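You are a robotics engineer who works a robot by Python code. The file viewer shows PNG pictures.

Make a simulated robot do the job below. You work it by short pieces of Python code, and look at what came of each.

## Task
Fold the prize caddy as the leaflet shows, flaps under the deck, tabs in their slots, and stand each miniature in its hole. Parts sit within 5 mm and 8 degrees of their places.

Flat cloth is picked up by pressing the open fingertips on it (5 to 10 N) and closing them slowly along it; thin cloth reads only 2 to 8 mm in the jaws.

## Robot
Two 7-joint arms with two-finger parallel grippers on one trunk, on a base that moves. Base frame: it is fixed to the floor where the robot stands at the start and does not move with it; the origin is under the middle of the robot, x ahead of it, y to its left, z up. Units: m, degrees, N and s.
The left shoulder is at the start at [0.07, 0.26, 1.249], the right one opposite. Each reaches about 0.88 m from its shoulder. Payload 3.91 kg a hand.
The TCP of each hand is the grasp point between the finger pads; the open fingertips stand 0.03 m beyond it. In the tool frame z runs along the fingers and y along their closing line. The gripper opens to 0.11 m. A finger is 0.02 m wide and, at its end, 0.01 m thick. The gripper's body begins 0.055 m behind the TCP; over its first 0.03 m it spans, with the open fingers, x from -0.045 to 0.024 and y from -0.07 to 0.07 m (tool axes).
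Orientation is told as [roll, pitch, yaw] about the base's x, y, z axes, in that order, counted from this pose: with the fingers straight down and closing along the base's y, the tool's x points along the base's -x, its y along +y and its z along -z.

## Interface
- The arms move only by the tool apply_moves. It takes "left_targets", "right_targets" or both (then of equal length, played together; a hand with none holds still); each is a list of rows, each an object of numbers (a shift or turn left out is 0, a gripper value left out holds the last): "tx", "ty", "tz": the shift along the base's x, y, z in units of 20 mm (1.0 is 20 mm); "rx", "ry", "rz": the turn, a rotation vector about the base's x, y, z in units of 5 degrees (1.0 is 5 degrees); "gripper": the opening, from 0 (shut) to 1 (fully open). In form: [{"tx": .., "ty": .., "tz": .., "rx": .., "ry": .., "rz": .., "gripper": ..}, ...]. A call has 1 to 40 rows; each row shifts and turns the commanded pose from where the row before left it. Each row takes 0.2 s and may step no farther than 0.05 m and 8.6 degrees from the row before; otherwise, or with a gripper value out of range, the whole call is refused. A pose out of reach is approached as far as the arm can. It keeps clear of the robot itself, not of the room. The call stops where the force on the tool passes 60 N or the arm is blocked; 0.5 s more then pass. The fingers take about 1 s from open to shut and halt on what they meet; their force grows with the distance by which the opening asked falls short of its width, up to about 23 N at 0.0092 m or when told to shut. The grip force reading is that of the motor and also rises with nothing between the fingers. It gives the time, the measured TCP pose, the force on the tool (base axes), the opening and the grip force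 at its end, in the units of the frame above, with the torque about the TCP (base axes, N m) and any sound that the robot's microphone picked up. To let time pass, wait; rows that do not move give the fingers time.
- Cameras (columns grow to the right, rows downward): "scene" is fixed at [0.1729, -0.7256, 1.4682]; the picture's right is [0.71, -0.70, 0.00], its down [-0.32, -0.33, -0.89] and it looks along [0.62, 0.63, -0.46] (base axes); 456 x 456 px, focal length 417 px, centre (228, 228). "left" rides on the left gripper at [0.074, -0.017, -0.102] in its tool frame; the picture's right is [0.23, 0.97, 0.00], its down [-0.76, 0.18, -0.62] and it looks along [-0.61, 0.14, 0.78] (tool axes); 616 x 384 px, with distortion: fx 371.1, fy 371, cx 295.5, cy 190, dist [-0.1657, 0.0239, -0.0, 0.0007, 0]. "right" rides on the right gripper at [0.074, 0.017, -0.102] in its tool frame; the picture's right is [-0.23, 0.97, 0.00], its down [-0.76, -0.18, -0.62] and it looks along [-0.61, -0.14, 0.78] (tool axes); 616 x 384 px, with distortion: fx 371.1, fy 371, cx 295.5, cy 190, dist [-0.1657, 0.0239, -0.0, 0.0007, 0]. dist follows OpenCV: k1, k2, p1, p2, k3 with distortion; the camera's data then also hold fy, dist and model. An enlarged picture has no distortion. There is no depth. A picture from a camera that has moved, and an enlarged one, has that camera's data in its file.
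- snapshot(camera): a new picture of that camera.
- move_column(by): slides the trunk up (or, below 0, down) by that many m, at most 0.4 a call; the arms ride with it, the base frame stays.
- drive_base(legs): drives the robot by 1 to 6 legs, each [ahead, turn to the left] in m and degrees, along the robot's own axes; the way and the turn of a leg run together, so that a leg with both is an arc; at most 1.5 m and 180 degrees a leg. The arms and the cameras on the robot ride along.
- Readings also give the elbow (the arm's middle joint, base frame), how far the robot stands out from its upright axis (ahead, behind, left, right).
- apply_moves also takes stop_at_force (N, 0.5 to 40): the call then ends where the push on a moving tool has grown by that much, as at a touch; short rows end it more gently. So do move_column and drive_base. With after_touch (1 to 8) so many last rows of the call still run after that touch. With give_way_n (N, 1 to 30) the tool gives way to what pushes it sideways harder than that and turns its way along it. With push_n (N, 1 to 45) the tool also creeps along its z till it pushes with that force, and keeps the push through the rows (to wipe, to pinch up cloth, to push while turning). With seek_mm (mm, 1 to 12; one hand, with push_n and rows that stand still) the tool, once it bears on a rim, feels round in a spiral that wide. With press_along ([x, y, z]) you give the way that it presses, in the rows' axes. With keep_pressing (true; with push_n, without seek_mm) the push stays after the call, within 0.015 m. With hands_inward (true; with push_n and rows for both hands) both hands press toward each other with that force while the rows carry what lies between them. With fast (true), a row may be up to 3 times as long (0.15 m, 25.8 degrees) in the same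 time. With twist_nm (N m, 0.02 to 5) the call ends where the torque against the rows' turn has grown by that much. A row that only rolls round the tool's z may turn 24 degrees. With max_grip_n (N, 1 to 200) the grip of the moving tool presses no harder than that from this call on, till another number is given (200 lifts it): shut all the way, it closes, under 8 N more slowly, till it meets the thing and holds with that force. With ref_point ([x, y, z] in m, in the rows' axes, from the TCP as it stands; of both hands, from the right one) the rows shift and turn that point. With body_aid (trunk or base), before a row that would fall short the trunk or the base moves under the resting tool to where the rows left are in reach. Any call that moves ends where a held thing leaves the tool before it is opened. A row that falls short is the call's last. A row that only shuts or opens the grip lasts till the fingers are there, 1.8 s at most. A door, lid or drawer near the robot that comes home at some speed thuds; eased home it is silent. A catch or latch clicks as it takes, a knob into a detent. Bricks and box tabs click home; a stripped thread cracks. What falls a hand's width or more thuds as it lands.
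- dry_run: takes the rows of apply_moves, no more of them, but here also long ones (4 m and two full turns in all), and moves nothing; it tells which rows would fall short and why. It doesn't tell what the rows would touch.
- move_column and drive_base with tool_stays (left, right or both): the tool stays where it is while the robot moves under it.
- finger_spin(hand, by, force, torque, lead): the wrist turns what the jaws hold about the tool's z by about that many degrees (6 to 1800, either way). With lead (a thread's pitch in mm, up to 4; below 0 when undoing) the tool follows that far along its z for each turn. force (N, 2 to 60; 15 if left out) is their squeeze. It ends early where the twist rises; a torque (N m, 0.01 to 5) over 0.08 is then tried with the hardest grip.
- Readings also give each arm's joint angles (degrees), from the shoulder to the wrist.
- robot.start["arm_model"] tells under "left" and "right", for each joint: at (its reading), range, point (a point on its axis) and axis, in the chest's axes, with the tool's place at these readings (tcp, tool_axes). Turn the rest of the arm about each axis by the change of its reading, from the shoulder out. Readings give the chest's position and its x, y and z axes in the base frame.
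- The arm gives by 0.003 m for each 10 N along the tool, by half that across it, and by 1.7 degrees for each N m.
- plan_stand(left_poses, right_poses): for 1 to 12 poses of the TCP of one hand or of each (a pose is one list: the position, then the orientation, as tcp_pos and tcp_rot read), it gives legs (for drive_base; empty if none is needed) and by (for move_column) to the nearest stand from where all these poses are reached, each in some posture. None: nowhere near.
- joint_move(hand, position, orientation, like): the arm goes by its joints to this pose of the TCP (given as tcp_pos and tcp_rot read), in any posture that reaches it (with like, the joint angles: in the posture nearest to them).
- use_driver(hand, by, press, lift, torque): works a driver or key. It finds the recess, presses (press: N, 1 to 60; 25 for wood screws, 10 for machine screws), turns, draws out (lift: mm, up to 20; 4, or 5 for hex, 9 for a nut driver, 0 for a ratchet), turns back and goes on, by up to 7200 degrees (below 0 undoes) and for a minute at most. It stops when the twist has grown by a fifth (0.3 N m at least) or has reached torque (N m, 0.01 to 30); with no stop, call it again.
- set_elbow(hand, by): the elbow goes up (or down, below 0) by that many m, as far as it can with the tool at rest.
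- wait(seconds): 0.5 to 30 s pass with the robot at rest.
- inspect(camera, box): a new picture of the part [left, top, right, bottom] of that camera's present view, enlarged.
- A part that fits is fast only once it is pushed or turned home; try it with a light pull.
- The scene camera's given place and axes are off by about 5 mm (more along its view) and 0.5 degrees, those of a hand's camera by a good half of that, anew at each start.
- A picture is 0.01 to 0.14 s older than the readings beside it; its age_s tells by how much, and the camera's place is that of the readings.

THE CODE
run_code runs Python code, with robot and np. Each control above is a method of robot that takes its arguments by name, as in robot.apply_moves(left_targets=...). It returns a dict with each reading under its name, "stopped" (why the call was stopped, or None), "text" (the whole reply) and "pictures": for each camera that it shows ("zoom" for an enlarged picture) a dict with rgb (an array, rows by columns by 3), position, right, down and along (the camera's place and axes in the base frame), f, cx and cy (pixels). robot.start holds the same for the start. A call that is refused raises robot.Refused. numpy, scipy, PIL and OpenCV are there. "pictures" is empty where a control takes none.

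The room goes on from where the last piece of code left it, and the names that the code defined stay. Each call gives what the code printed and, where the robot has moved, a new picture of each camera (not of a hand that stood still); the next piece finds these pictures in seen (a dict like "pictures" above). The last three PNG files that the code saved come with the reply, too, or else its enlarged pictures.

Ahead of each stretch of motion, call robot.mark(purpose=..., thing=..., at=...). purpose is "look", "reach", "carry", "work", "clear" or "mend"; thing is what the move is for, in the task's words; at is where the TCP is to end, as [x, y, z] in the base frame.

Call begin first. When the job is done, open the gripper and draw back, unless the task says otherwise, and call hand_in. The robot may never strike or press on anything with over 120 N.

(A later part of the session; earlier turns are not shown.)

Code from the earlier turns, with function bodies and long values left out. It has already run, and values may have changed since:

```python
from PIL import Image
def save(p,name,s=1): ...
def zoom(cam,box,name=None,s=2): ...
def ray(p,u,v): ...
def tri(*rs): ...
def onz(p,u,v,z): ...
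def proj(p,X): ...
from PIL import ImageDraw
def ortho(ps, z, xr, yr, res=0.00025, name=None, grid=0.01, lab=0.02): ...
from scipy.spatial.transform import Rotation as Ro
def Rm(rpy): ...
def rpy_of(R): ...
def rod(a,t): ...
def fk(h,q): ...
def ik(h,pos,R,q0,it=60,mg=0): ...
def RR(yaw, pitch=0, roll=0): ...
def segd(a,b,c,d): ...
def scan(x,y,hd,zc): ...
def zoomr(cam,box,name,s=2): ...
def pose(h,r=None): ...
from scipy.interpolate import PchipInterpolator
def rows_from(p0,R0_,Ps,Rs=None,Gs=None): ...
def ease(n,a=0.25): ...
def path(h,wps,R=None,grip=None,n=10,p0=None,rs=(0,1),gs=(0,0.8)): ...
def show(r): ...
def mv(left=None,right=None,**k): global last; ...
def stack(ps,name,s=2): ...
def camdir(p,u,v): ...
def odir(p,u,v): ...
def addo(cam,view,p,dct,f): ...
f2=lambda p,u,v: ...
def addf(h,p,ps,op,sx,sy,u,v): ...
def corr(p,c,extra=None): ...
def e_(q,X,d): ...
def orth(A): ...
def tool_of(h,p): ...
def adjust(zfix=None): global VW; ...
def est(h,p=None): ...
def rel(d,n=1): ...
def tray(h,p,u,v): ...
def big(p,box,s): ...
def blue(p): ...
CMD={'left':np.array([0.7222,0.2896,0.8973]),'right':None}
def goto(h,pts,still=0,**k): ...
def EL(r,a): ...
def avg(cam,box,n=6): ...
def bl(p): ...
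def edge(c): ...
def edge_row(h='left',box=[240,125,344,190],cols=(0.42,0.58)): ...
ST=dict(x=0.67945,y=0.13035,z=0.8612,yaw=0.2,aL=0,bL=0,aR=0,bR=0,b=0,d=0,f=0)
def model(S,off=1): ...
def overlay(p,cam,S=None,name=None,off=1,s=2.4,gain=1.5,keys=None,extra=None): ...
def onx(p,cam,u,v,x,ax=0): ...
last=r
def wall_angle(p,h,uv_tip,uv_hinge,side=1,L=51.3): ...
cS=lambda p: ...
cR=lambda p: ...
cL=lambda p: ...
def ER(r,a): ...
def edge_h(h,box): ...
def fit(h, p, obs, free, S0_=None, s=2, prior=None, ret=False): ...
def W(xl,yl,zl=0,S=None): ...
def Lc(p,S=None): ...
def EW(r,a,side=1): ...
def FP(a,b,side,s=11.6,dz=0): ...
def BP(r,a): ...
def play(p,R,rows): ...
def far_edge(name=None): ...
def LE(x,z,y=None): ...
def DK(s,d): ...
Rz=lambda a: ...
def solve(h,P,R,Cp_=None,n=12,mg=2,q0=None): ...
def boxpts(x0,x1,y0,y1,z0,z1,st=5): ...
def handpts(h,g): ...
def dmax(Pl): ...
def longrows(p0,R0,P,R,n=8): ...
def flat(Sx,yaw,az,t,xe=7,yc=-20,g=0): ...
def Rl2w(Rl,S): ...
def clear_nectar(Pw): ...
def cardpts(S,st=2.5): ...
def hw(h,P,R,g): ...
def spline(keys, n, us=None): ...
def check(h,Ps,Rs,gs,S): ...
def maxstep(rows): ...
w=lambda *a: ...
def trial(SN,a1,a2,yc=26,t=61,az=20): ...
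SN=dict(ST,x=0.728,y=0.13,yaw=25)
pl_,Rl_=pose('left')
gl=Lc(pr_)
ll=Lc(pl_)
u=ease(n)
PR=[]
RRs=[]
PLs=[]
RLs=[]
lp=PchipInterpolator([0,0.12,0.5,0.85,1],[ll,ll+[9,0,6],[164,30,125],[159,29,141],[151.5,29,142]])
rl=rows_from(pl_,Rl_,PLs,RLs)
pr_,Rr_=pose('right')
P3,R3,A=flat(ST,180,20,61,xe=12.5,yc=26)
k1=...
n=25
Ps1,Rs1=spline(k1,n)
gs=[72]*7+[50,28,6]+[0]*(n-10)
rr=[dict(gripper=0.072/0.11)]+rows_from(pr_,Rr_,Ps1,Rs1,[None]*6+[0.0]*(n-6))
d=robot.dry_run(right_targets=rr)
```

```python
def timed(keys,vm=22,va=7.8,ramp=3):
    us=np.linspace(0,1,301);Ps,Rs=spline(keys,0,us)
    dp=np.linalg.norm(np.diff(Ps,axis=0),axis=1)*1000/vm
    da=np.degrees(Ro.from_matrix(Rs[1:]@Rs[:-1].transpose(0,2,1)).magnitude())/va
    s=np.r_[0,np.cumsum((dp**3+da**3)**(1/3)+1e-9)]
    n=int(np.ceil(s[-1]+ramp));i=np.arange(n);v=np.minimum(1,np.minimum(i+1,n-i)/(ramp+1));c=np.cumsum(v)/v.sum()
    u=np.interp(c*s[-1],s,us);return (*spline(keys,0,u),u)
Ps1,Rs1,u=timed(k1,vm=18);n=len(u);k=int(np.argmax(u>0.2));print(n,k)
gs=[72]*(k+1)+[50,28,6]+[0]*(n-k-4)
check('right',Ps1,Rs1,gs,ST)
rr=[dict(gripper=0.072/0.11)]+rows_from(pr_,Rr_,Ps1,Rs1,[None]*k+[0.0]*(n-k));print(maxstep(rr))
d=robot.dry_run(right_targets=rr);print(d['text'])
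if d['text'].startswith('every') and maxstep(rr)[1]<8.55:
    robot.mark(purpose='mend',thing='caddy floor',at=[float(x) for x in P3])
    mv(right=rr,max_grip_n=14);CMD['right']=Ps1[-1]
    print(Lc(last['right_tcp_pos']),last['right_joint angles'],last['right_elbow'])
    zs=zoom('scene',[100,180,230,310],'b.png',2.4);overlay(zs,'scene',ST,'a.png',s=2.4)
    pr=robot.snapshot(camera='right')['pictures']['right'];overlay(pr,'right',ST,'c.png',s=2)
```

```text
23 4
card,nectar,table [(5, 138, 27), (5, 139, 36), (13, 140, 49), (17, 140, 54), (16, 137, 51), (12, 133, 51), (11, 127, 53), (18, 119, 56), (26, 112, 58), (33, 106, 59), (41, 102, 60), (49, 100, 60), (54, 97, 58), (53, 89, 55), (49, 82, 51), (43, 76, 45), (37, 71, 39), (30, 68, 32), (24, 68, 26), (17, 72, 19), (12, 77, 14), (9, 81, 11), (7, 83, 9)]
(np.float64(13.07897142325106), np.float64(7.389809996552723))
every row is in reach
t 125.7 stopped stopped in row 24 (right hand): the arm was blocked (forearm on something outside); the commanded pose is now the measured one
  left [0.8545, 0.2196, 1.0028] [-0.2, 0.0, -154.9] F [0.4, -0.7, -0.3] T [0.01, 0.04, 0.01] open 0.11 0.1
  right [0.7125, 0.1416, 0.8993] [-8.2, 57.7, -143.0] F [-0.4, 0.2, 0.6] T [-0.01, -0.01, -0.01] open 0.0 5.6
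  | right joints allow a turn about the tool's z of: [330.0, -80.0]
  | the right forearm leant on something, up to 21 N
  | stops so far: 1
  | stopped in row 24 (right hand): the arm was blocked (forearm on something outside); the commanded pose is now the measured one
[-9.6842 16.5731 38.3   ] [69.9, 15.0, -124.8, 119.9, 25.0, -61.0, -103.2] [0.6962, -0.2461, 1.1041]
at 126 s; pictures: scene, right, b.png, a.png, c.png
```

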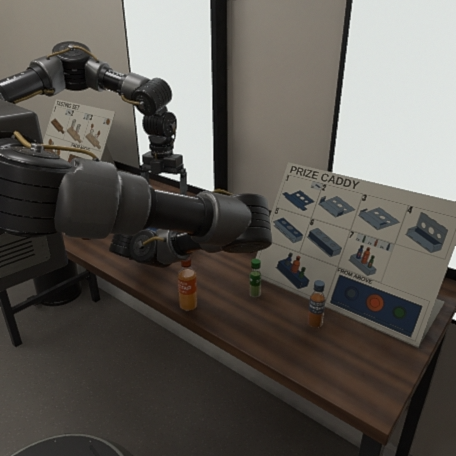

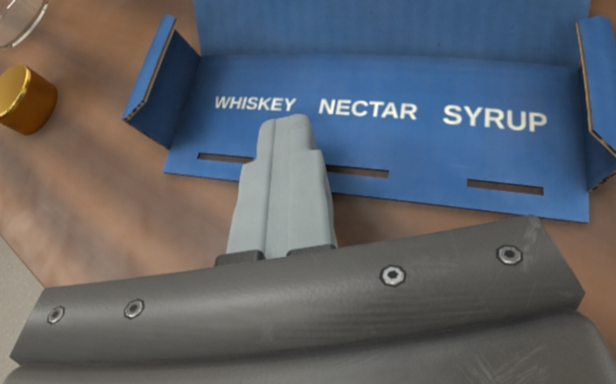

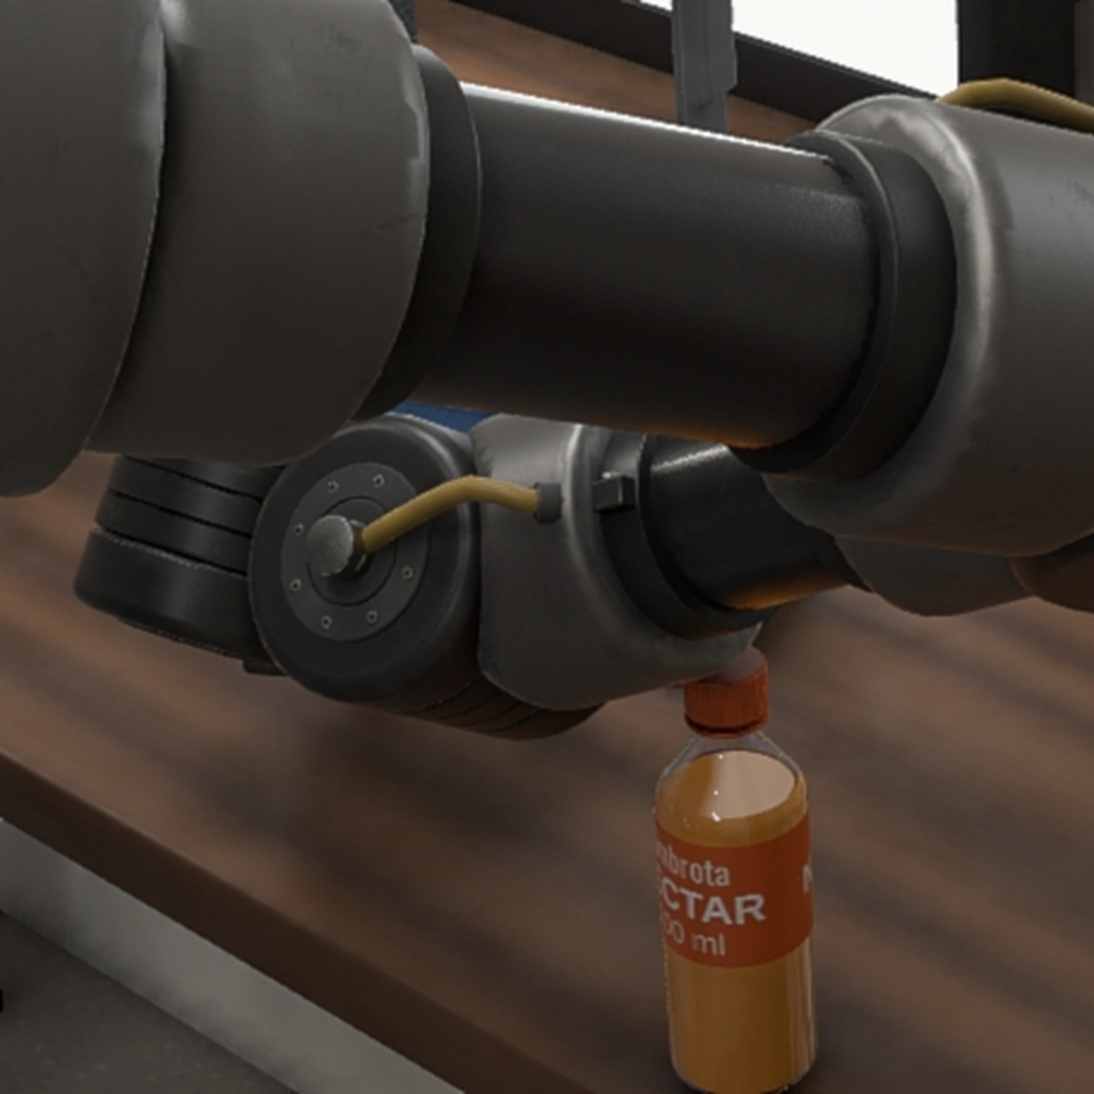

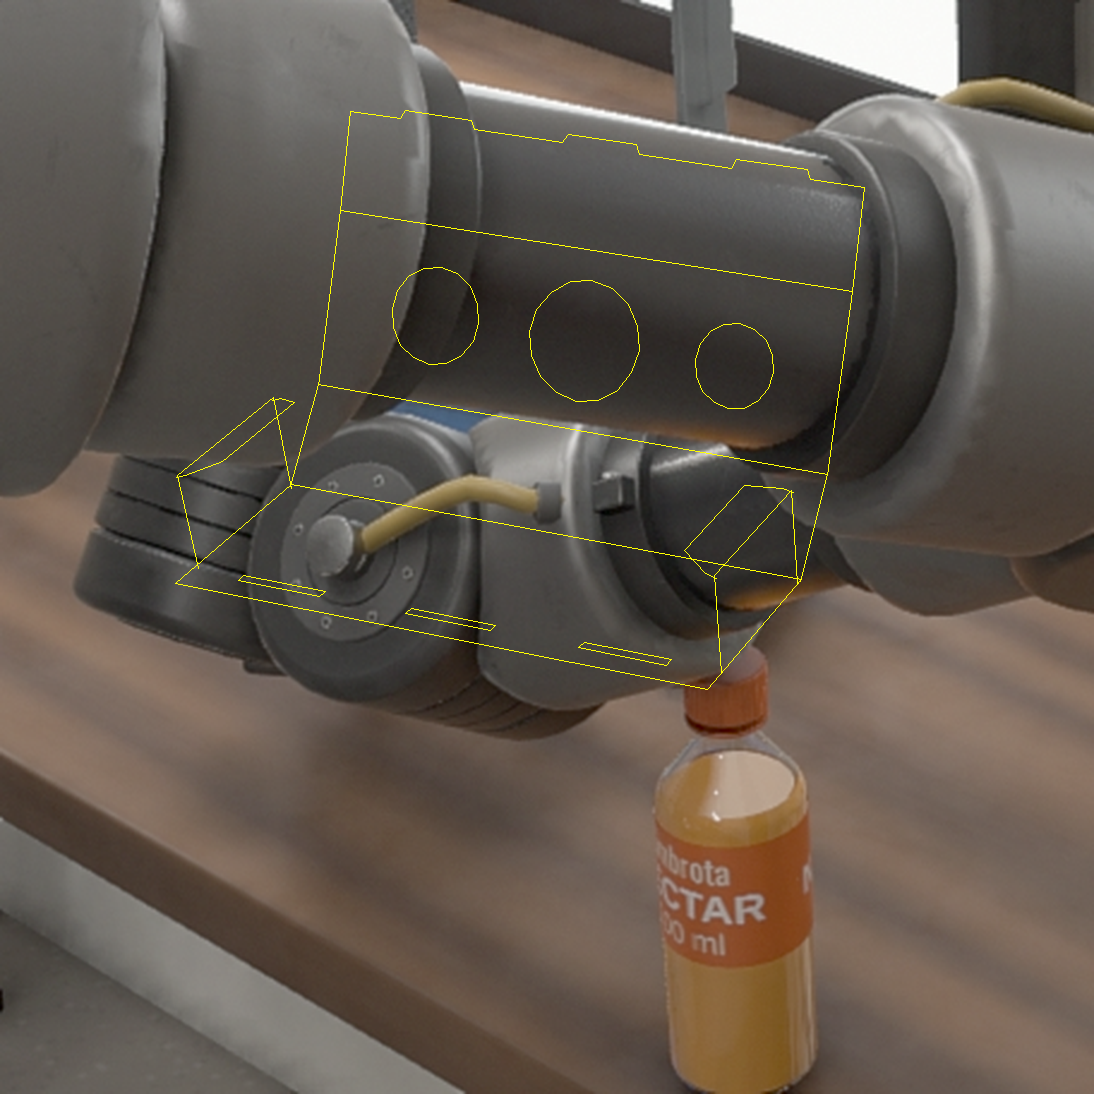

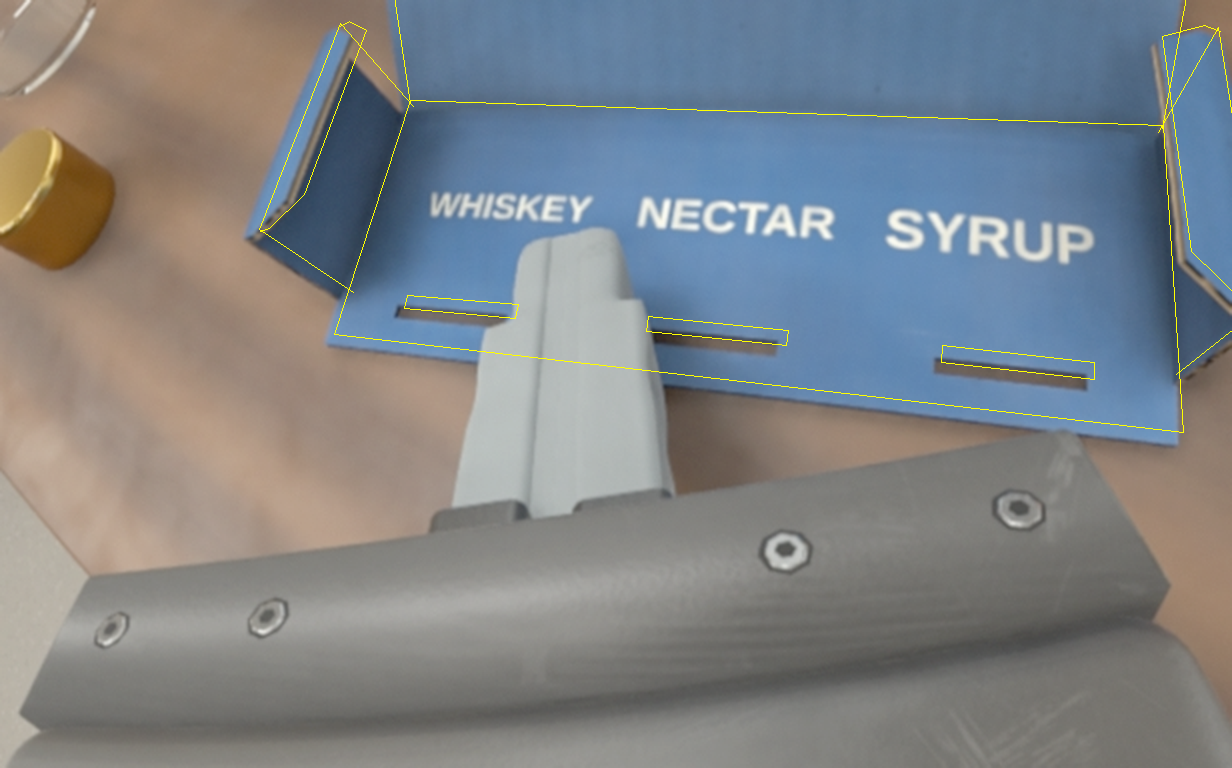

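```python
zb=zoom('scene',[150,240,226,316]);q=cS(zb)
im=Image.fromarray(zb['rgb']).resize((912,912),Image.LANCZOS);d=ImageDraw.Draw(im)
for z_,r_ in ((0.9904,0.013),(0.86,0.02)):
    d.line([tuple(u*2) for u in proj(q,np.array([[0.6542+r_*np.cos(t),-0.1156+r_*np.sin(t),z_] for t in np.linspace(0,2*np.pi,25)]))],fill=(255,255,0))
im.save('a.png')
print(last['text'])
Cax=np.array(last['chest axes']).T;Cp=np.array(last['chest position'])
def nullwalk(h,q,steps,dq=3):
    p0,R0,_,_=fk(h,q);out=[];prev=None
    for i in range(steps):
        p,R,Ps,As=fk(h,q);out.append((q.copy(),Ps@Cax.T+Cp,As@Cax.T))
        J=np.r_[np.cross(As,p-Ps).T,0.25*As.T];nv=np.linalg.svd(J)[2][-1]
        if prev is None:
            if fk(h,q+nv)[2][3][2]<Ps[3][2]: nv=-nv
        elif nv@prev<0: nv=-nv
        prev=nv;q,e=ik(h,p0,R0,q+nv*dq)
    return out
top=np.array([0.6542,-0.1156,0.9904])
def foredist(Ps,As):
    v=top-Ps[4];t=v@As[4];return (1000*(v-t*As[4])).round(0),round(1000*np.linalg.norm(v-t*As[4])),round(1000*t)
for q_,Ps,As in nullwalk('right',np.array(last['right_joint angles']),40,4)[::2]:
    print(q_.round(0),'elbow',Ps[3].round(3),'j5',Ps[4].round(3),foredist(Ps,As))
```

```text
time: 125.7
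left_tcp_pos: [0.8545, 0.2196, 1.0028]
left_tcp_rot: [-0.2, 0.0, -154.9]
left_contact_force: [0.4, -0.7, -0.3]
left_torque: [0.01, 0.04, 0.01]
left_opening: 0.11
left_grip_force: 0.1
left_joint angles: [105.4, 13.5, -114.8, 87.2, -69.7, 16.0, 8.9]
left_elbow: [0.7259, 0.4092, 1.338]
right_tcp_pos: [0.7125, 0.1416, 0.8993]
right_tcp_rot: [-8.2, 57.7, -143.0]
right_contact_force: [-0.4, 0.2, 0.6]
right_torque: [-0.01, -0.01, -0.01]
right_opening: 0.0
right_grip_force: 5.6
right_joint angles: [69.9, 15.0, -124.8, 119.9, 25.0, -61.0, -103.2]
right_elbow: [0.6962, -0.2461, 1.1041]
right joints allow a turn about the tool's z of: [330.0, -80.0]
the right forearm leant on something, up to 21 N
trunk travel left (down, up): [-0.76, 0.18]
robot x, y, heading: [0.2862, 0.0884, -0.6]
stands out: [0.653, 0.284, 0.396, 0.409]
chest position: [0.2871, 0.0894, 1.2495]
chest axes: [[1.0, -0.0077, -0.0011], [0.0077, 1.0, 0.0004], [0.0011, -0.0004, 1.0]]
stops so far: 1
stopped in row 24 (right hand): the arm was blocked (forearm on something outside); the commanded pose is now the measured one
[  70.   15. -125.  120.   25.  -61. -103.] elbow [ 0.697 -0.247  1.105] j5 [ 0.619 -0.052  1.002] (array([ 16., -68.,   2.]), 70, 24)
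[  74.   13. -130.  120.   28.  -61. -100.] elbow [ 0.708 -0.233  1.124] j5 [ 0.622 -0.051  1.005] (array([ 14., -69.,  -2.]), 70, 23)
[  77.   10. -135.  120.   31.  -62.  -96.] elbow [ 0.716 -0.217  1.143] j5 [ 0.624 -0.05   1.008] (array([ 12., -70.,  -6.]), 71, 21)
[  80.    7. -140.  120.   34.  -62.  -93.] elbow [ 0.723 -0.2    1.162] j5 [ 0.627 -0.049  1.011] (array([ 11., -71., -11.]), 73, 19)
[  83.    4. -144.  120.   36.  -63.  -89.] elbow [ 0.728 -0.18   1.18 ] j5 [ 0.63  -0.047  1.015] (array([ 10., -72., -16.]), 75, 17)
[  85.    2. -147.  120.   38.  -63.  -87.] elbow [ 0.73  -0.168  1.191] j5 [ 0.631 -0.046  1.016] (array([ 10., -73., -19.]), 76, 16)
[  85.    2. -147.  120.   38.  -63.  -87.] elbow [ 0.73  -0.168  1.191] j5 [ 0.631 -0.046  1.016] (array([ 10., -73., -19.]), 76, 16)
[  85.    2. -147.  120.   38.  -63.  -87.] elbow [ 0.73  -0.168  1.191] j5 [ 0.631 -0.046  1.016] (array([ 10., -73., -19.]), 76, 16)
[  85.    2. -147.  120.   38.  -63.  -87.] elbow [ 0.73  -0.168  1.191] j5 [ 0.631 -0.046  1.016] (array([ 10., -73., -19.]), 76, 16)
[  85.    2. -147.  120.   38.  -63.  -87.] elbow [ 0.73  -0.168  1.191] j5 [ 0.631 -0.046  1.016] (array([ 10., -73., -19.]), 76, 16)
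[  85.    2. -147.  120.   38.  -63.  -87.] elbow [ 0.73  -0.168  1.191] j5 [ 0.631 -0.046  1.016] (array([ 10., -73., -19.]), 76, 16)
[  85.    2. -147.  120.   38.  -63.  -87.] elbow [ 0.73  -0.168  1.191] j5 [ 0.631 -0.046  1.016] (array([ 10., -73., -19.]), 76, 16)
[  85.    2. -147.  120.   38.  -63.  -87.] elbow [ 0.73  -0.168  1.191] j5 [ 0.631 -0.046  1.016] (array([ 10., -73., -19.]), 76, 16)
[  85.    2. -147.  120.   38.  -63.  -87.] elbow [ 0.73  -0.168  1.191] j5 [ 0.631 -0.046  1.016] (array([ 10., -73., -19.]), 76, 16)
[  85.    2. -147.  120.   38.  -63.  -87.] elbow [ 0.73  -0.168  1.191] j5 [ 0.631 -0.046  1.016] (array([ 10., -73., -19.]), 76, 16)
[  85.    2. -147.  120.   38.  -63.  -87.] elbow [ 0.73  -0.168  1.191] j5 [ 0.631 -0.046  1.016] (array([ 10., -73., -19.]), 76, 16)
[  85.    2. -147.  120.   38.  -63.  -87.] elbow [ 0.73  -0.168  1.191] j5 [ 0.631 -0.046  1.016] (array([ 10., -73., -19.]), 76, 16)
[  85.    2. -147.  120.   38.  -63.  -87.] elbow [ 0.73  -0.168  1.191] j5 [ 0.631 -0.046  1.016] (array([ 10., -73., -19.]), 76, 16)
[  85.    2. -147.  120.   38.  -63.  -87.] elbow [ 0.73  -0.168  1.191] j5 [ 0.631 -0.046  1.016] (array([ 10., -73., -19.]), 76, 16)
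[  85.    2. -147.  120.   38.  -63.  -87.] elbow [ 0.73  -0.168  1.191] j5 [ 0.631 -0.046  1.016] (array([ 10., -73., -19.]), 76, 16)
at 126 s; pictures: a.png
```

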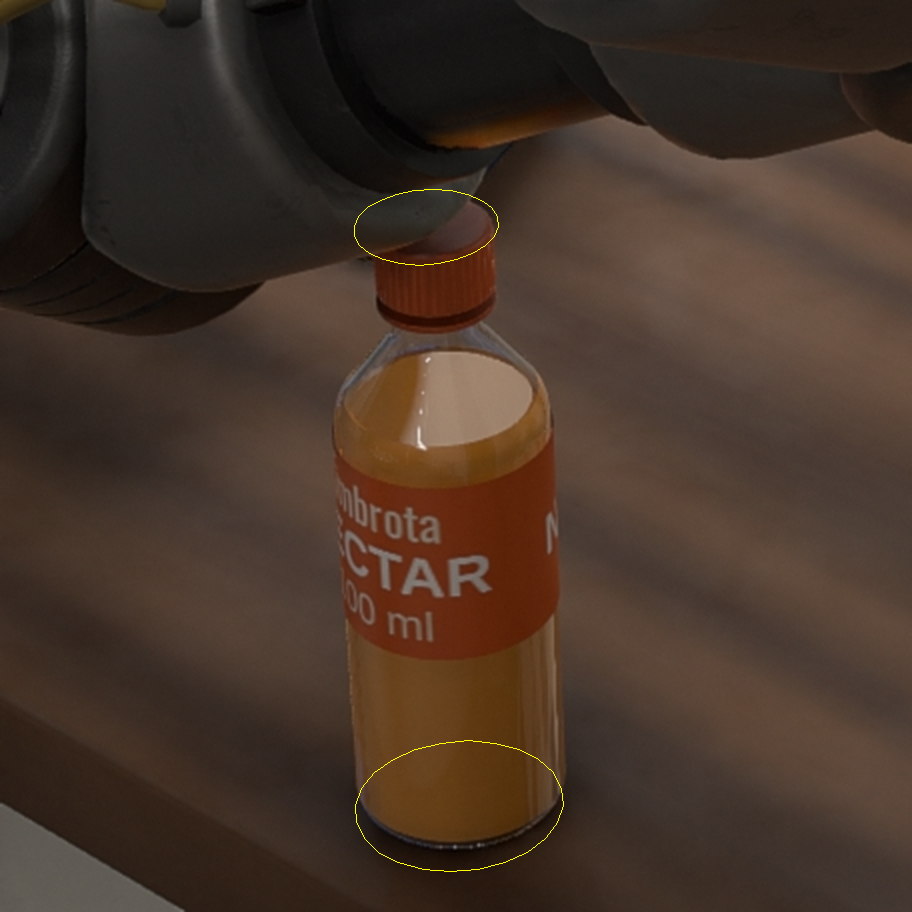

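```python
def foreclear(q):
    Ps=fk('right',np.array(q))[2]@Cax.T+Cp;a,b=Ps[3],Ps[4];u=(b-a)/np.linalg.norm(b-a);v=top-a;t=np.clip(v@u,0,np.linalg.norm(b-a))
    return round(1000*np.linalg.norm(v-t*u)-43),round(1000*np.linalg.norm(top-b))
print(foreclear(last['right_joint angles']))
robot.mark(purpose='mend',thing='nectar bottle',at=[float(x) for x in last['right_tcp_pos']])
last=robot.set_elbow(hand='right',by=0.07);show(last)
print(last['right_joint angles'],last['right_elbow'],foreclear(last['right_joint angles']))
zb=zoom('scene',[130,210,240,320],'a.png')
```

```text
(0, 74)
t 126.7 stopped None
  left [0.8547, 0.2218, 1.0022] [-0.1, 0.0, -154.9] F [0.0, 1.0, -0.1] T [-0.02, -0.03, -0.01] open 0.11 0.0
  right [0.7123, 0.1418, 0.9002] [-8.2, 57.8, -142.9] F [0.3, 0.3, 0.0] T [-0.03, -0.02, 0.01] open 0.0 5.1
  | stops so far: 1
[82.6, 4.5, -143.5, 119.6, 36.4, -62.6, -90.7] [0.7266, -0.1836, 1.173] (24, 75)
at 127 s; pictures: scene, a.png
```

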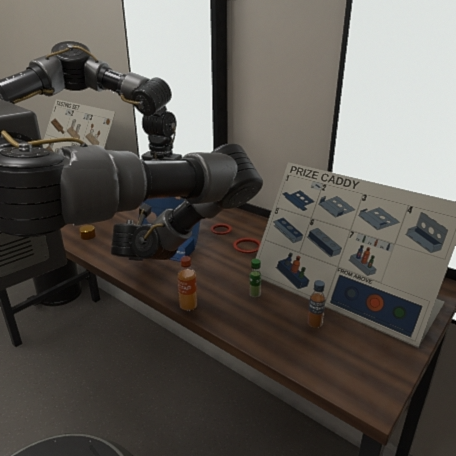

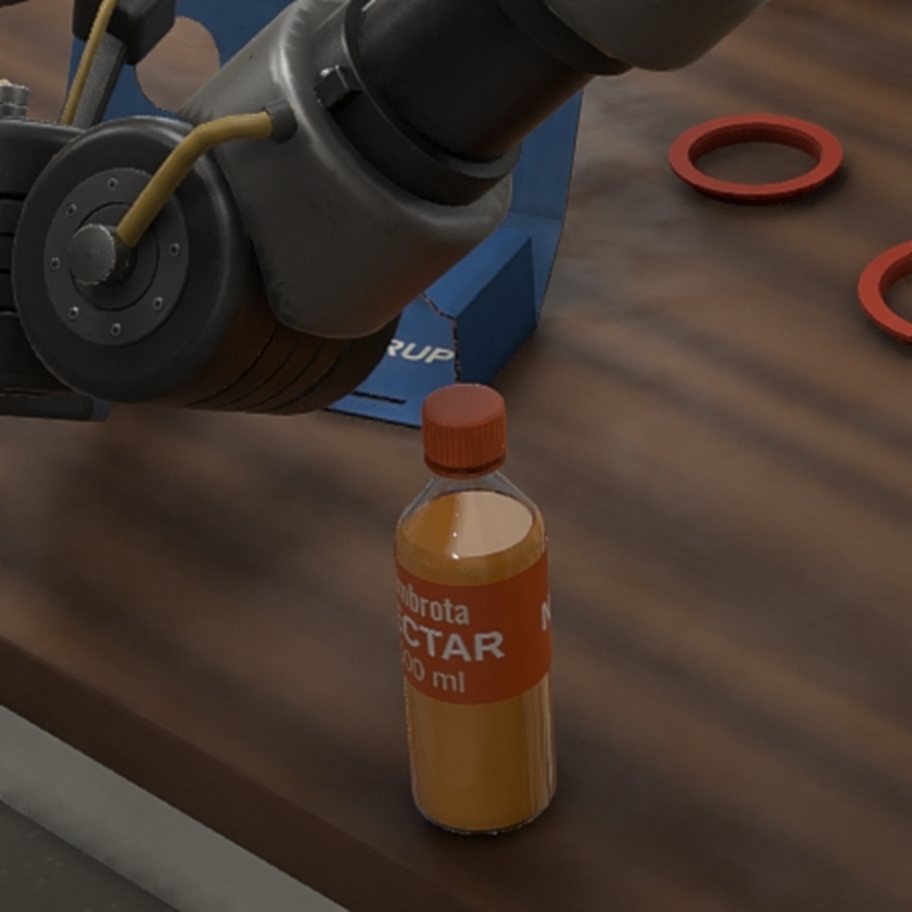

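```python
Cax=np.array(last['chest axes']).T;Cp=np.array(last['chest position'])
pr_,Rr_=pose('right');qn=np.array(last['right_joint angles'])
def cont(q,Ps,Rs,h='right'):
    out=[]
    for P,R in zip(Ps,Rs):
        q,e=ik(h,Cax.T@(P-Cp),Cax.T@R,q,mg=1);out.append((q.copy(),e))
    return out
def elbz(q): return (fk('right',q)[2][3]@Cax.T+Cp)[2]
qlow=np.array([69.9, 15.0, -124.8, 119.9, 25.0, -61.0, -103.2])
for yc in (26,40,60,85):
  for az in (10,15,20):
    for t in (56,59):
        P,R,A=flat(ST,180,az,t,xe=12,yc=yc);Ps,Rs=spline([(0,pr_,Rr_),(1,P,R)],5)
        q,e=cont(qn,Ps,Rs)[-1];ql,_=cont(qlow,Ps,Rs)[-1]
        d=robot.dry_run(right_targets=rows_from(pr_,Rr_,Ps,Rs))
        print(yc,az,t,'dmax %.0f'%dmax(A),q.round(0),'e %.4f'%e,'elb %.3f'%elbz(q),foreclear(q),'low',foreclear(ql),d['text'][:60])
```

```text
26 10 56 dmax 82 [  77.    4. -134.  118.   23.  -76.  -86.] e 0.0000 elb 1.141 (37, 112) low (2, 113) every row is in reach
26 10 59 dmax 84 [  74.   -1. -146.  116.   64.  -76. -116.] e 0.0001 elb 1.123 (18, 117) low (-9, 133) every row is in reach
26 15 56 dmax 81 [  80.    3. -139.  118.   25.  -70.  -85.] e 0.0000 elb 1.164 (39, 100) low (1, 96) every row is in reach
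26 15 59 dmax 83 [  78.    1. -146.  117.   51.  -70. -105.] e 0.0001 elb 1.144 (17, 95) low (-10, 106) every row is in reach
26 20 56 dmax 67 [  83.    3. -143.  118.   28.  -64.  -87.] e 0.0001 elb 1.179 (35, 87) low (3, 82) every row is in reach
26 20 59 dmax 83 [  79.    3. -146.  117.   45.  -64. -102.] e 0.0001 elb 1.156 (13, 78) low (-11, 83) every row is in reach
40 10 56 dmax 82 [  75.    3. -132.  117.   20.  -77.  -86.] e 0.0000 elb 1.130 (40, 126) low (7, 127) every row is in reach
40 10 59 dmax 84 [  75.   -4. -146.  115.   62.  -77. -113.] e 0.0002 elb 1.125 (29, 129) low (-1, 146) every row is in reach
40 15 56 dmax 81 [  79.    2. -136.  118.   21.  -72.  -84.] e 0.0000 elb 1.155 (46, 114) low (4, 110) every row is in reach
40 15 59 dmax 83 [  78.   -2. -146.  116.   49.  -72. -102.] e 0.0001 elb 1.147 (30, 107) low (-9, 119) every row is in reach
40 20 56 dmax 67 [  82.    2. -141.  118.   25.  -66.  -85.] e 0.0002 elb 1.175 (45, 102) low (7, 95) every row is in reach
40 20 59 dmax 83 [  79.    1. -146.  117.   44.  -66. -100.] e 0.0001 elb 1.156 (24, 92) low (-9, 97) every row is in reach
60 10 56 dmax 82 [  72.    2. -128.  116.   16.  -79.  -86.] e 0.0000 elb 1.115 (41, 146) low (13, 146) every row is in reach
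60 10 59 dmax 84 [  77.   -7. -145.  115.   46.  -80.  -96.] e 0.0000 elb 1.144 (56, 142) low (17, 161) every row is in reach
60 15 56 dmax 81 [  76.    1. -132.  117.   16.  -73.  -83.] e 0.0000 elb 1.140 (51, 134) low (8, 129) every row is in reach
60 15 59 dmax 83 [  78.   -4. -144.  115.   44.  -74.  -97.] e 0.0001 elb 1.147 (46, 127) low (-3, 138) every row is in reach
60 20 56 dmax 67 [  81.    0. -137.  117.   19.  -68.  -82.] e 0.0000 elb 1.166 (58, 123) low (11, 115) every row is in reach
60 20 59 dmax 83 [  79.   -2. -144.  116.   41.  -68.  -97.] e 0.0001 elb 1.153 (39, 112) low (-5, 116) every row is in reach
85 10 56 dmax 82 [  69.   -0. -124.  114.   12.  -80.  -86.] e 0.0000 elb 1.097 (41, 171) low (19, 170) every row is in reach
85 10 59 dmax 84 [  75.   -8. -139.  113.   39.  -82.  -94.] e 0.0000 elb 1.130 (64, 167) low (38, 180) every row is in reach
85 15 56 dmax 81 [  72.   -0. -127.  115.   10.  -75.  -82.] e 0.0000 elb 1.119 (52, 159) low (12, 154) every row is in reach
85 15 59 dmax 83 [  76.   -6. -140.  114.   37.  -76.  -94.] e 0.0000 elb 1.138 (59, 152) low (10, 161) every row is in reach
85 20 56 dmax 67 [  78.   -1. -132.  115.   12.  -70.  -80.] e 0.0000 elb 1.149 (67, 149) low (16, 139) every row is in reach
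85 20 59 dmax 83 [  78.   -4. -141.  115.   36.  -70.  -94.] e 0.0001 elb 1.148 (55, 137) low (3, 140) every row is in reach
at 127 s; pictures: scene
```

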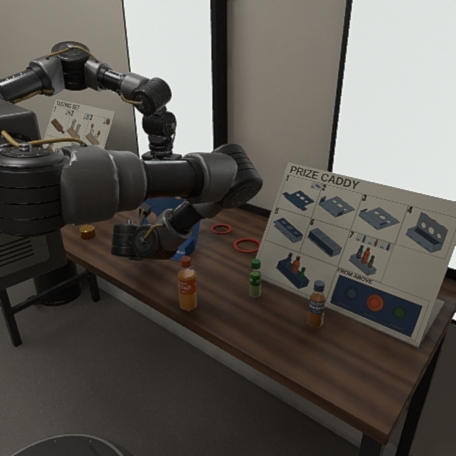

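```python
P3,R3,A=flat(ST,180,12,56,xe=13,yc=37);print(Lc(P3),dmax(A),rpy_of(R3))
Ps,Rs=spline([(0,pr_,Rr_),(1,P3+[0,0,0.003],R3)],6)
print([foreclear(q) for q,e in cont(qn,Ps,Rs)])
rr=rows_from(pr_,Rr_,Ps,Rs)
robot.mark(purpose='mend',thing='caddy floor',at=[float(x) for x in P3])
mv(right=rr);CMD['right']=Ps[-1]
print(Lc(last['right_tcp_pos']),last['right_joint angles'],last['right_elbow'],foreclear(last['right_joint angles']))
pr=robot.snapshot(camera='right')['pictures']['right'];overlay(pr,'right',ST,'c.png',s=2)
pl=robot.snapshot(camera='left')['pictures']['left'];overlay(pl,'left',ST,'b.png',s=2)
```

```text
[-7.937  32.9916 26.0662] 81.18216211834434 [  -0.    56.  -142.9]
[(28, 80), (34, 89), (39, 98), (43, 107), (44, 116), (43, 120)]
t 128.2 stopped None
  left [0.8547, 0.2214, 1.0023] [-0.2, 0.0, -154.9] F [-0.3, 0.2, 0.3] T [-0.03, -0.02, 0.01] open 0.11 0.1
  right [0.707, 0.1558, 0.8898] [0.1, 56.2, -142.7] F [0.6, -0.5, 0.1] T [-0.01, 0.01, 0.04] open 0.0 5.7
  | right joints allow a turn about the tool's z of: [270.0, -170.0]
  | stops so far: 1
[-8.6412 31.7652 28.8   ] [74.2, 4.9, -131.8, 117.6, 25.5, -74.1, -92.9] [0.7098, -0.1805, 1.1285] (30, 115)
at 128 s; pictures: scene, right, c.png, b.png
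```

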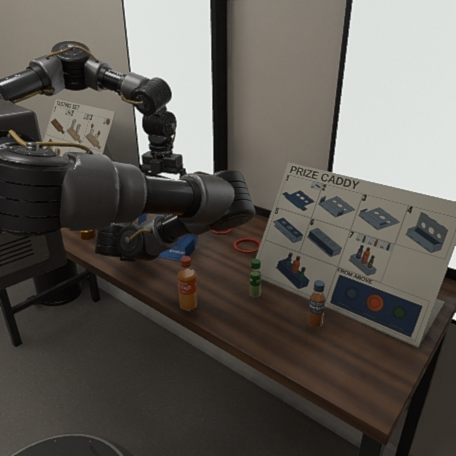

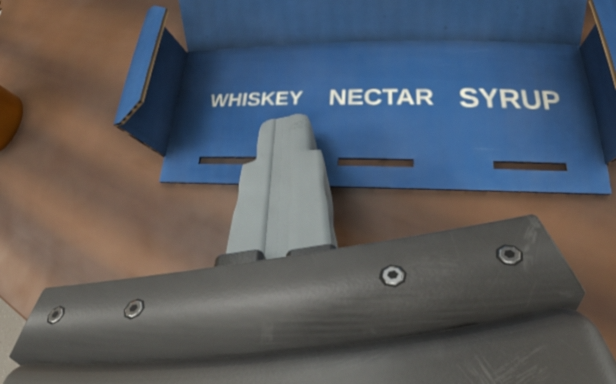

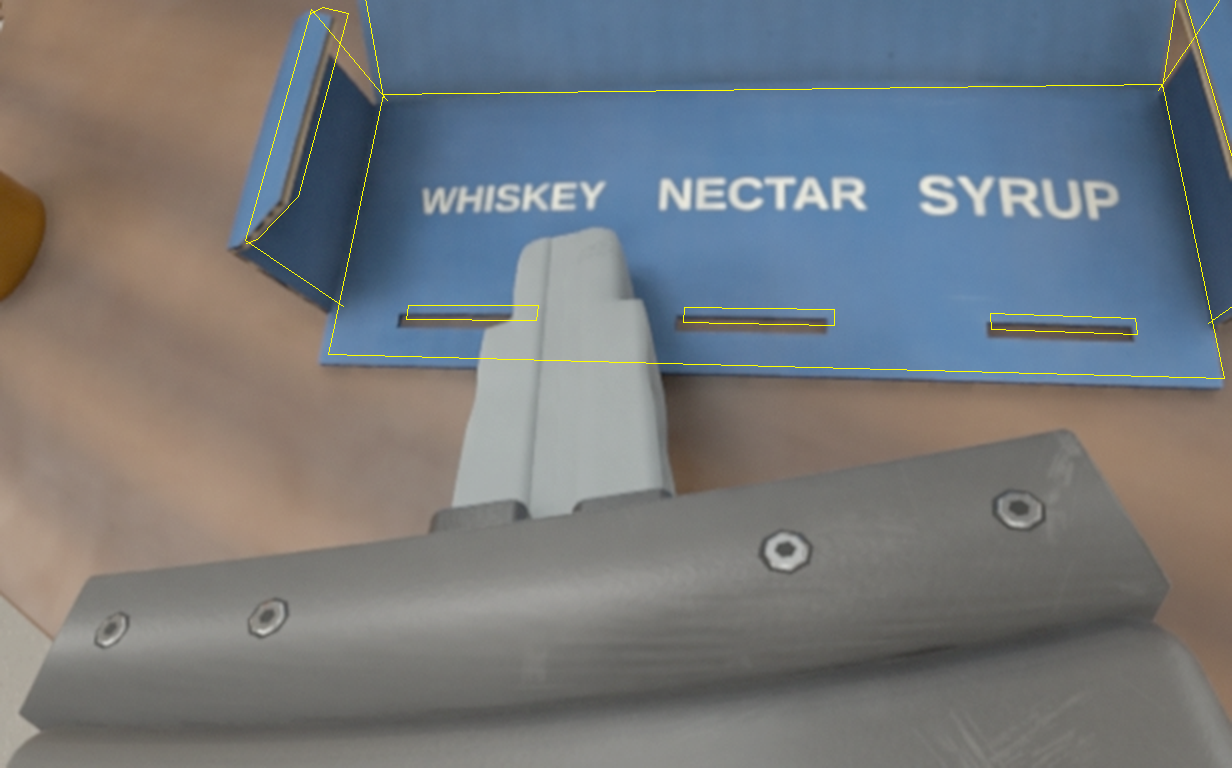

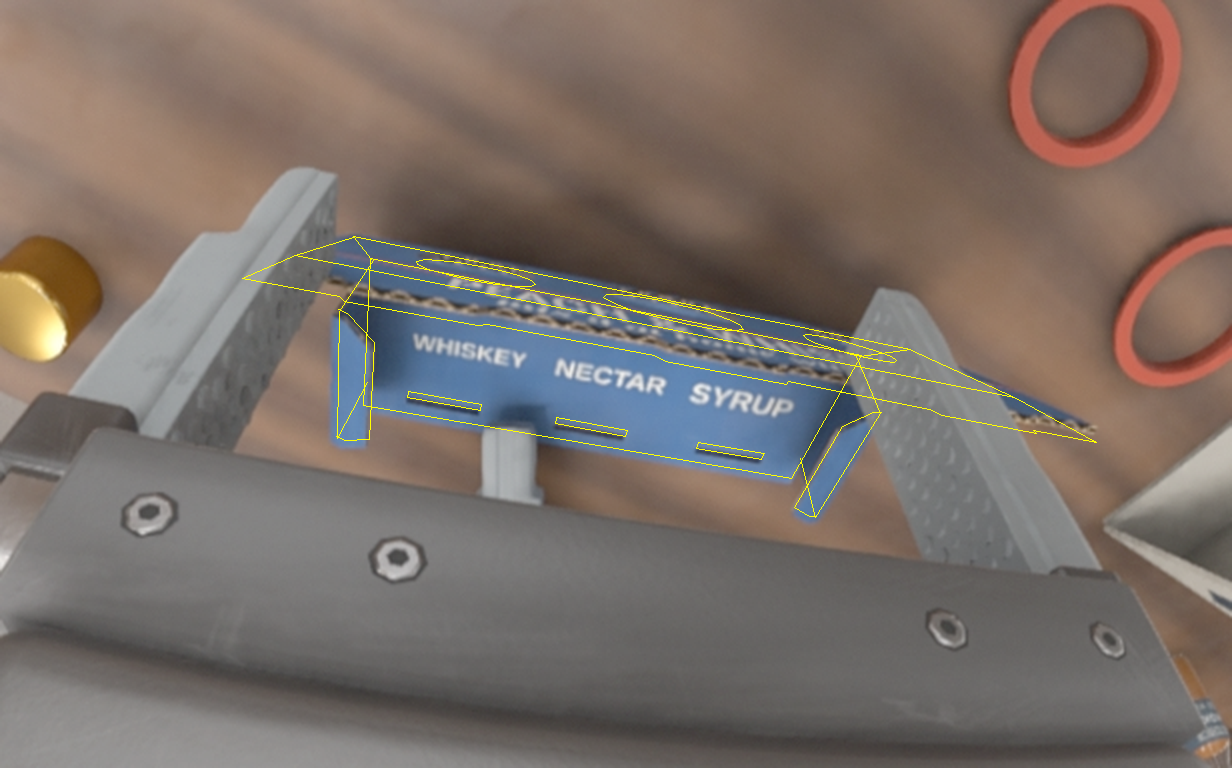

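```python
robot.mark(purpose='work',thing='caddy floor',at=[float(x) for x in P3])
mv(right=[{}]*7,push_n=20,press_along=[0,0,-1],keep_pressing=True)
print(Lc(last['right_tcp_pos']),last['right_joint angles'],last['right_elbow'],foreclear(last['right_joint angles']))
pr=robot.snapshot(camera='right')['pictures']['right'];overlay(pr,'right',ST,'c.png',s=2)
pl=zoom('left',[140,100,452,295]);overlay(pl,'left',ST,'b.png',s=2);save(pl,'a.png',2)
print(Lc(last['left_tcp_pos']));far_edge()
```

```text
t 129.8 stopped None
  left [0.8524, 0.2196, 1.0042] [-0.1, 0.1, -154.9] F [0.6, -0.1, -0.1] T [0.0, -0.02, -0.02] open 0.11 0.0
  right [0.7058, 0.1562, 0.8863] [-0.4, 57.1, -143.1] F [-2.1, -1.5, 19.8] T [0.2, -0.23, -0.01] open 0.0 5.5
  | left_mean force: [0.13, -0.12, 0.06]
  | right_mean force: [-1.63, -0.58, 15.95]
  | right_still pressing with: 20
  | right joints allow a turn about the tool's z of: [280.0, -170.0]
  | stops so far: 1
[-9.5582 32.6365 25.3   ] [75.9, 2.3, -136.7, 116.5, 31.3, -73.7, -92.7] [0.7175, -0.167, 1.1373] (32, 114)
[150.0924  27.8619 143.2   ]
   edge (row, top over tip mm, tool y) [(42, np.float64(-12.54), -56), (79, np.float64(-13.51), 55)]
at 130 s; pictures: scene, right, c.png, b.png, a.png
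```

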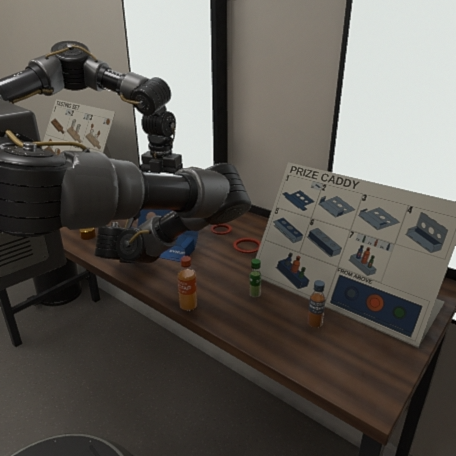

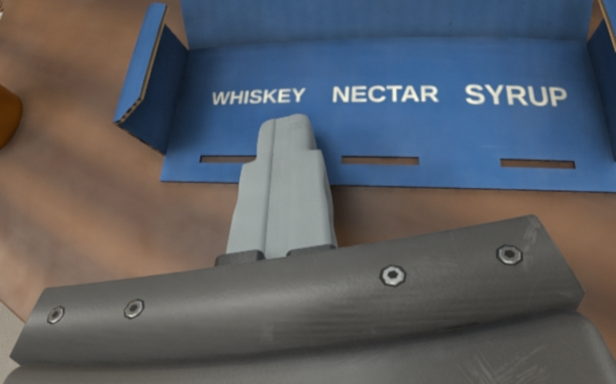

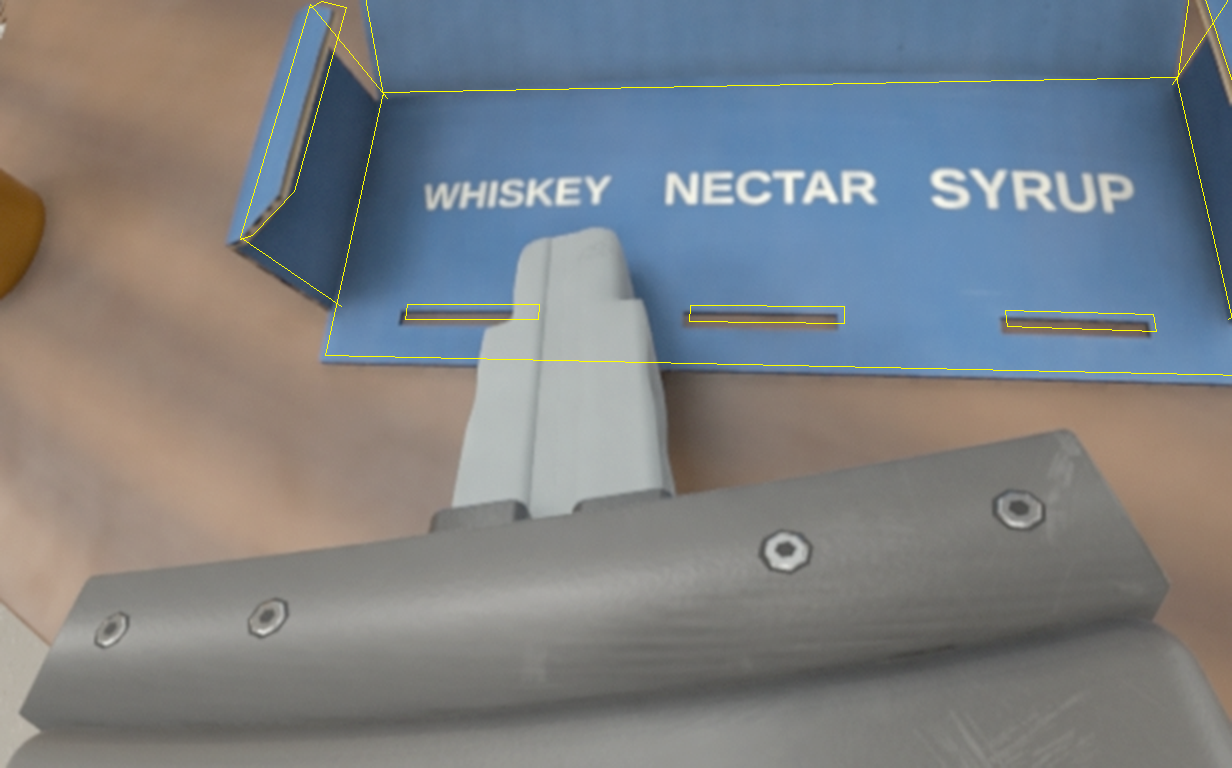

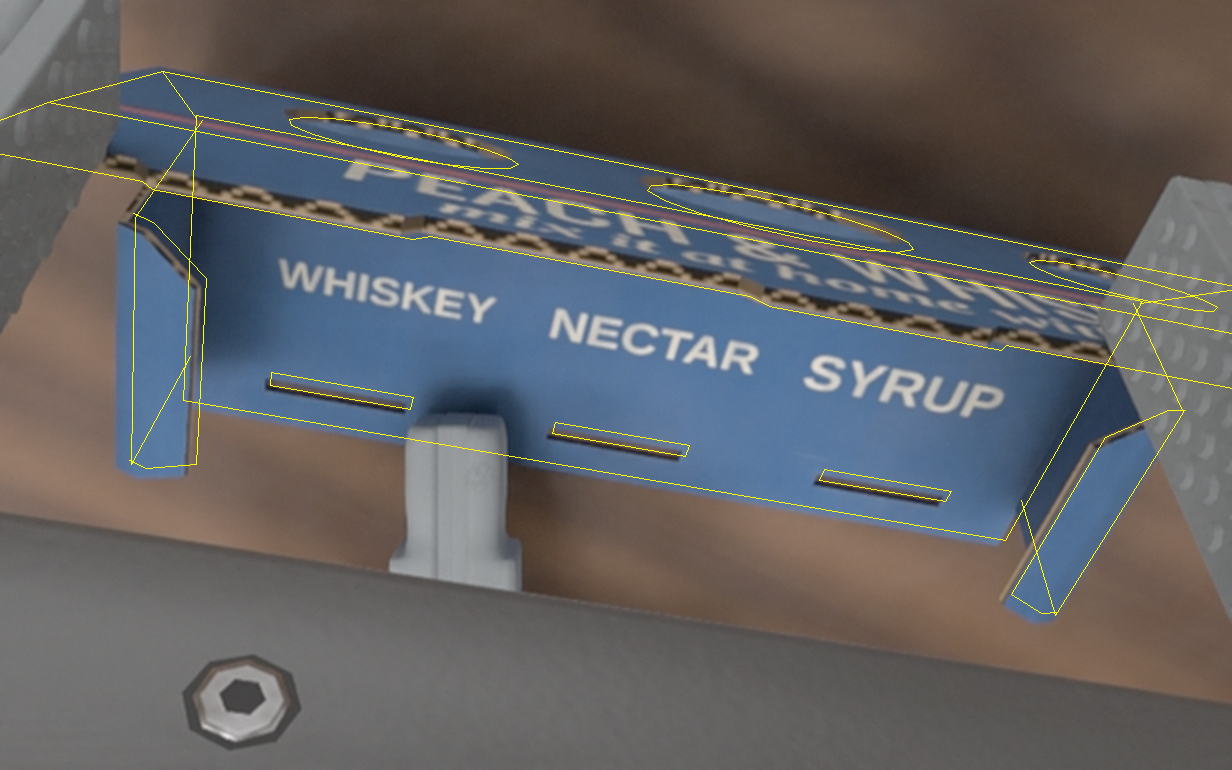

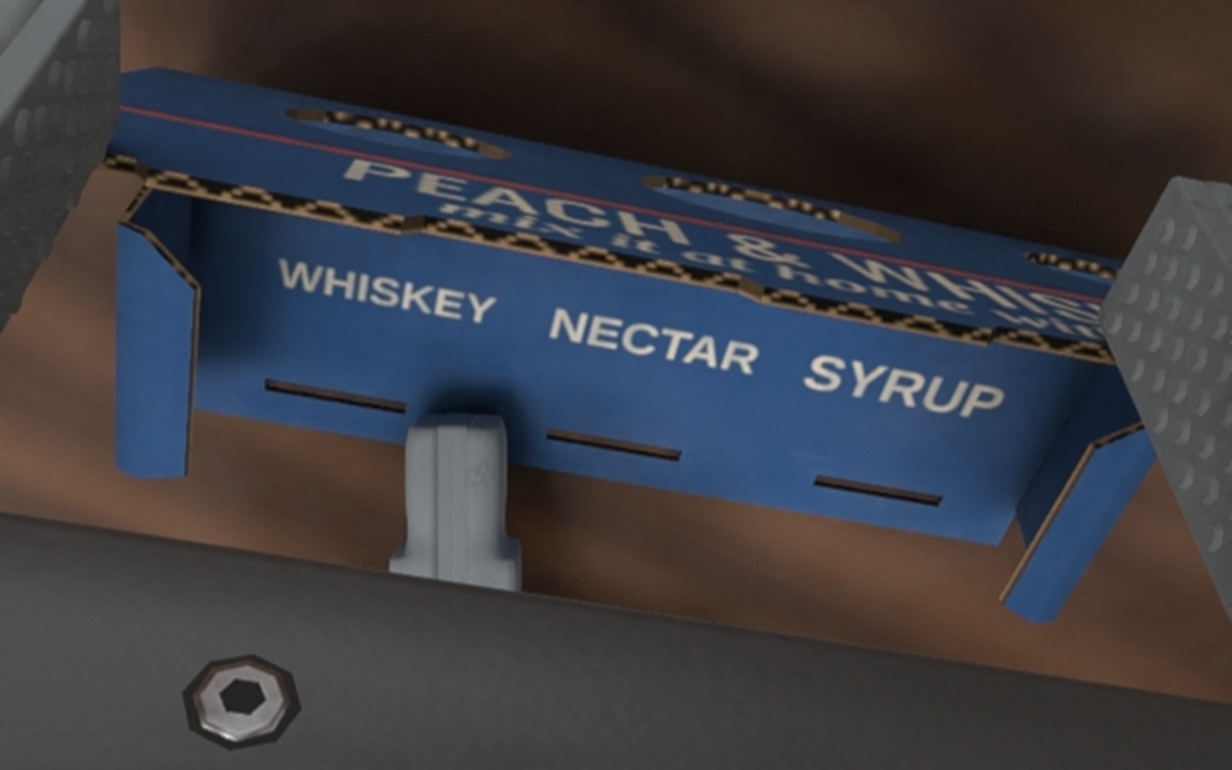

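```python
o=W(-1.8,1.3,0);ST.update(x=float(o[0]),y=float(o[1]))
for uv in ((1075,430),(92,576),(1170,585)):
    o_,d_=tray('right',pr,uv[0]/2,uv[1]/2);print((o_+d_*(-0.055-o_[2])/d_[2])*1000,(o_+d_*(0.024-o_[0])/d_[0])*1000)
pr_,Rr_=pose('right');H=handpts('right',0)
Lp=lambda Pw: (Pw-[ST['x'],ST['y'],ST['z']])@Rz(ST['yaw'])*1000
B=Lp(H['body']/1000@Rr_.T+pr_);print('body radius',np.linalg.norm(B[:,[0,2]]-[74.7,38],axis=1).min(),'dmax',dmax(Lp(hw('right',pr_,Rr_,0))))
pl_,Rl_=pose('left');CMD['left']=pl_;print(Lc(pl_))
def LE(x,z,y=28.5): return W(x+9.3,y,z+29.8)
wps=[LE(*q) for q in ((131,119),(110.5,124),(92,121),(76,110),(64,97.5),(58,90))]+[DK(52.5,28),DK(51.3,37),DK(50,46),DK(49,55),DK(48.5,62)]
rows=path('left',wps,n=22,p0=CMD['left'])
d=robot.dry_run(left_targets=rows+rows_from(wps[-1],None,[DK(48,75),DK(48,90)]));print(d['text'][:400])
if d['text'].startswith('every'):
    robot.mark(purpose='work',thing='caddy back wall and deck',at=[float(x) for x in wps[-1]])
    mv(left=rows);CMD['left']=wps[-1]
    print(Lc(last['left_tcp_pos']),Lc(CMD['left']),foreclear(last['right_joint angles']))
    z=zoom('scene',[130,190,220,280],'b.png')
    pl=robot.snapshot(camera='left')['pictures']['left'];overlay(pl,'left',dict(ST,b=90,d=62,f=0),'a.png',s=2,off=-1)
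    pr=robot.snapshot(camera='right')['pictures']['right'];overlay(pr,'right',dict(ST,b=90,d=62,f=0),'c.png',s=2,off=-1)
```

```text
[ 21.9939  55.7039 -55.    ] [ 24.      54.3903 -56.7932]
[ 22.434 -54.8   -55.   ] [ 24.     -52.6477 -56.4112]
[-11.5706  77.028  -55.    ] [ 24.      53.9992 -74.7123]
body radius 108.33382290021657 dmax 81.89044252922992
[151.8924  26.5619 143.2   ]
every row is in reach
t 134.5 stopped None
  left [0.75, 0.1747, 0.9536] [0.1, 0.1, -154.9] F [1.0, 0.5, 2.1] T [-0.07, -0.03, -0.04] open 0.11 0.0
  right [0.7059, 0.1562, 0.8863] [-0.4, 57.1, -143.1] F [-2.6, 0.3, 18.6] T [0.22, -0.27, 0.01] open 0.0 5.6
  | right_still pressing with: 20
  | left joints allow a turn about the tool's z of: [210.0, -140.0]
  | stops so far: 1
[40.1156 29.3399 92.6   ] [41.6465 28.5    91.4523] (32, 114)
at 135 s; pictures: scene, left, b.png, a.png, c.png
```

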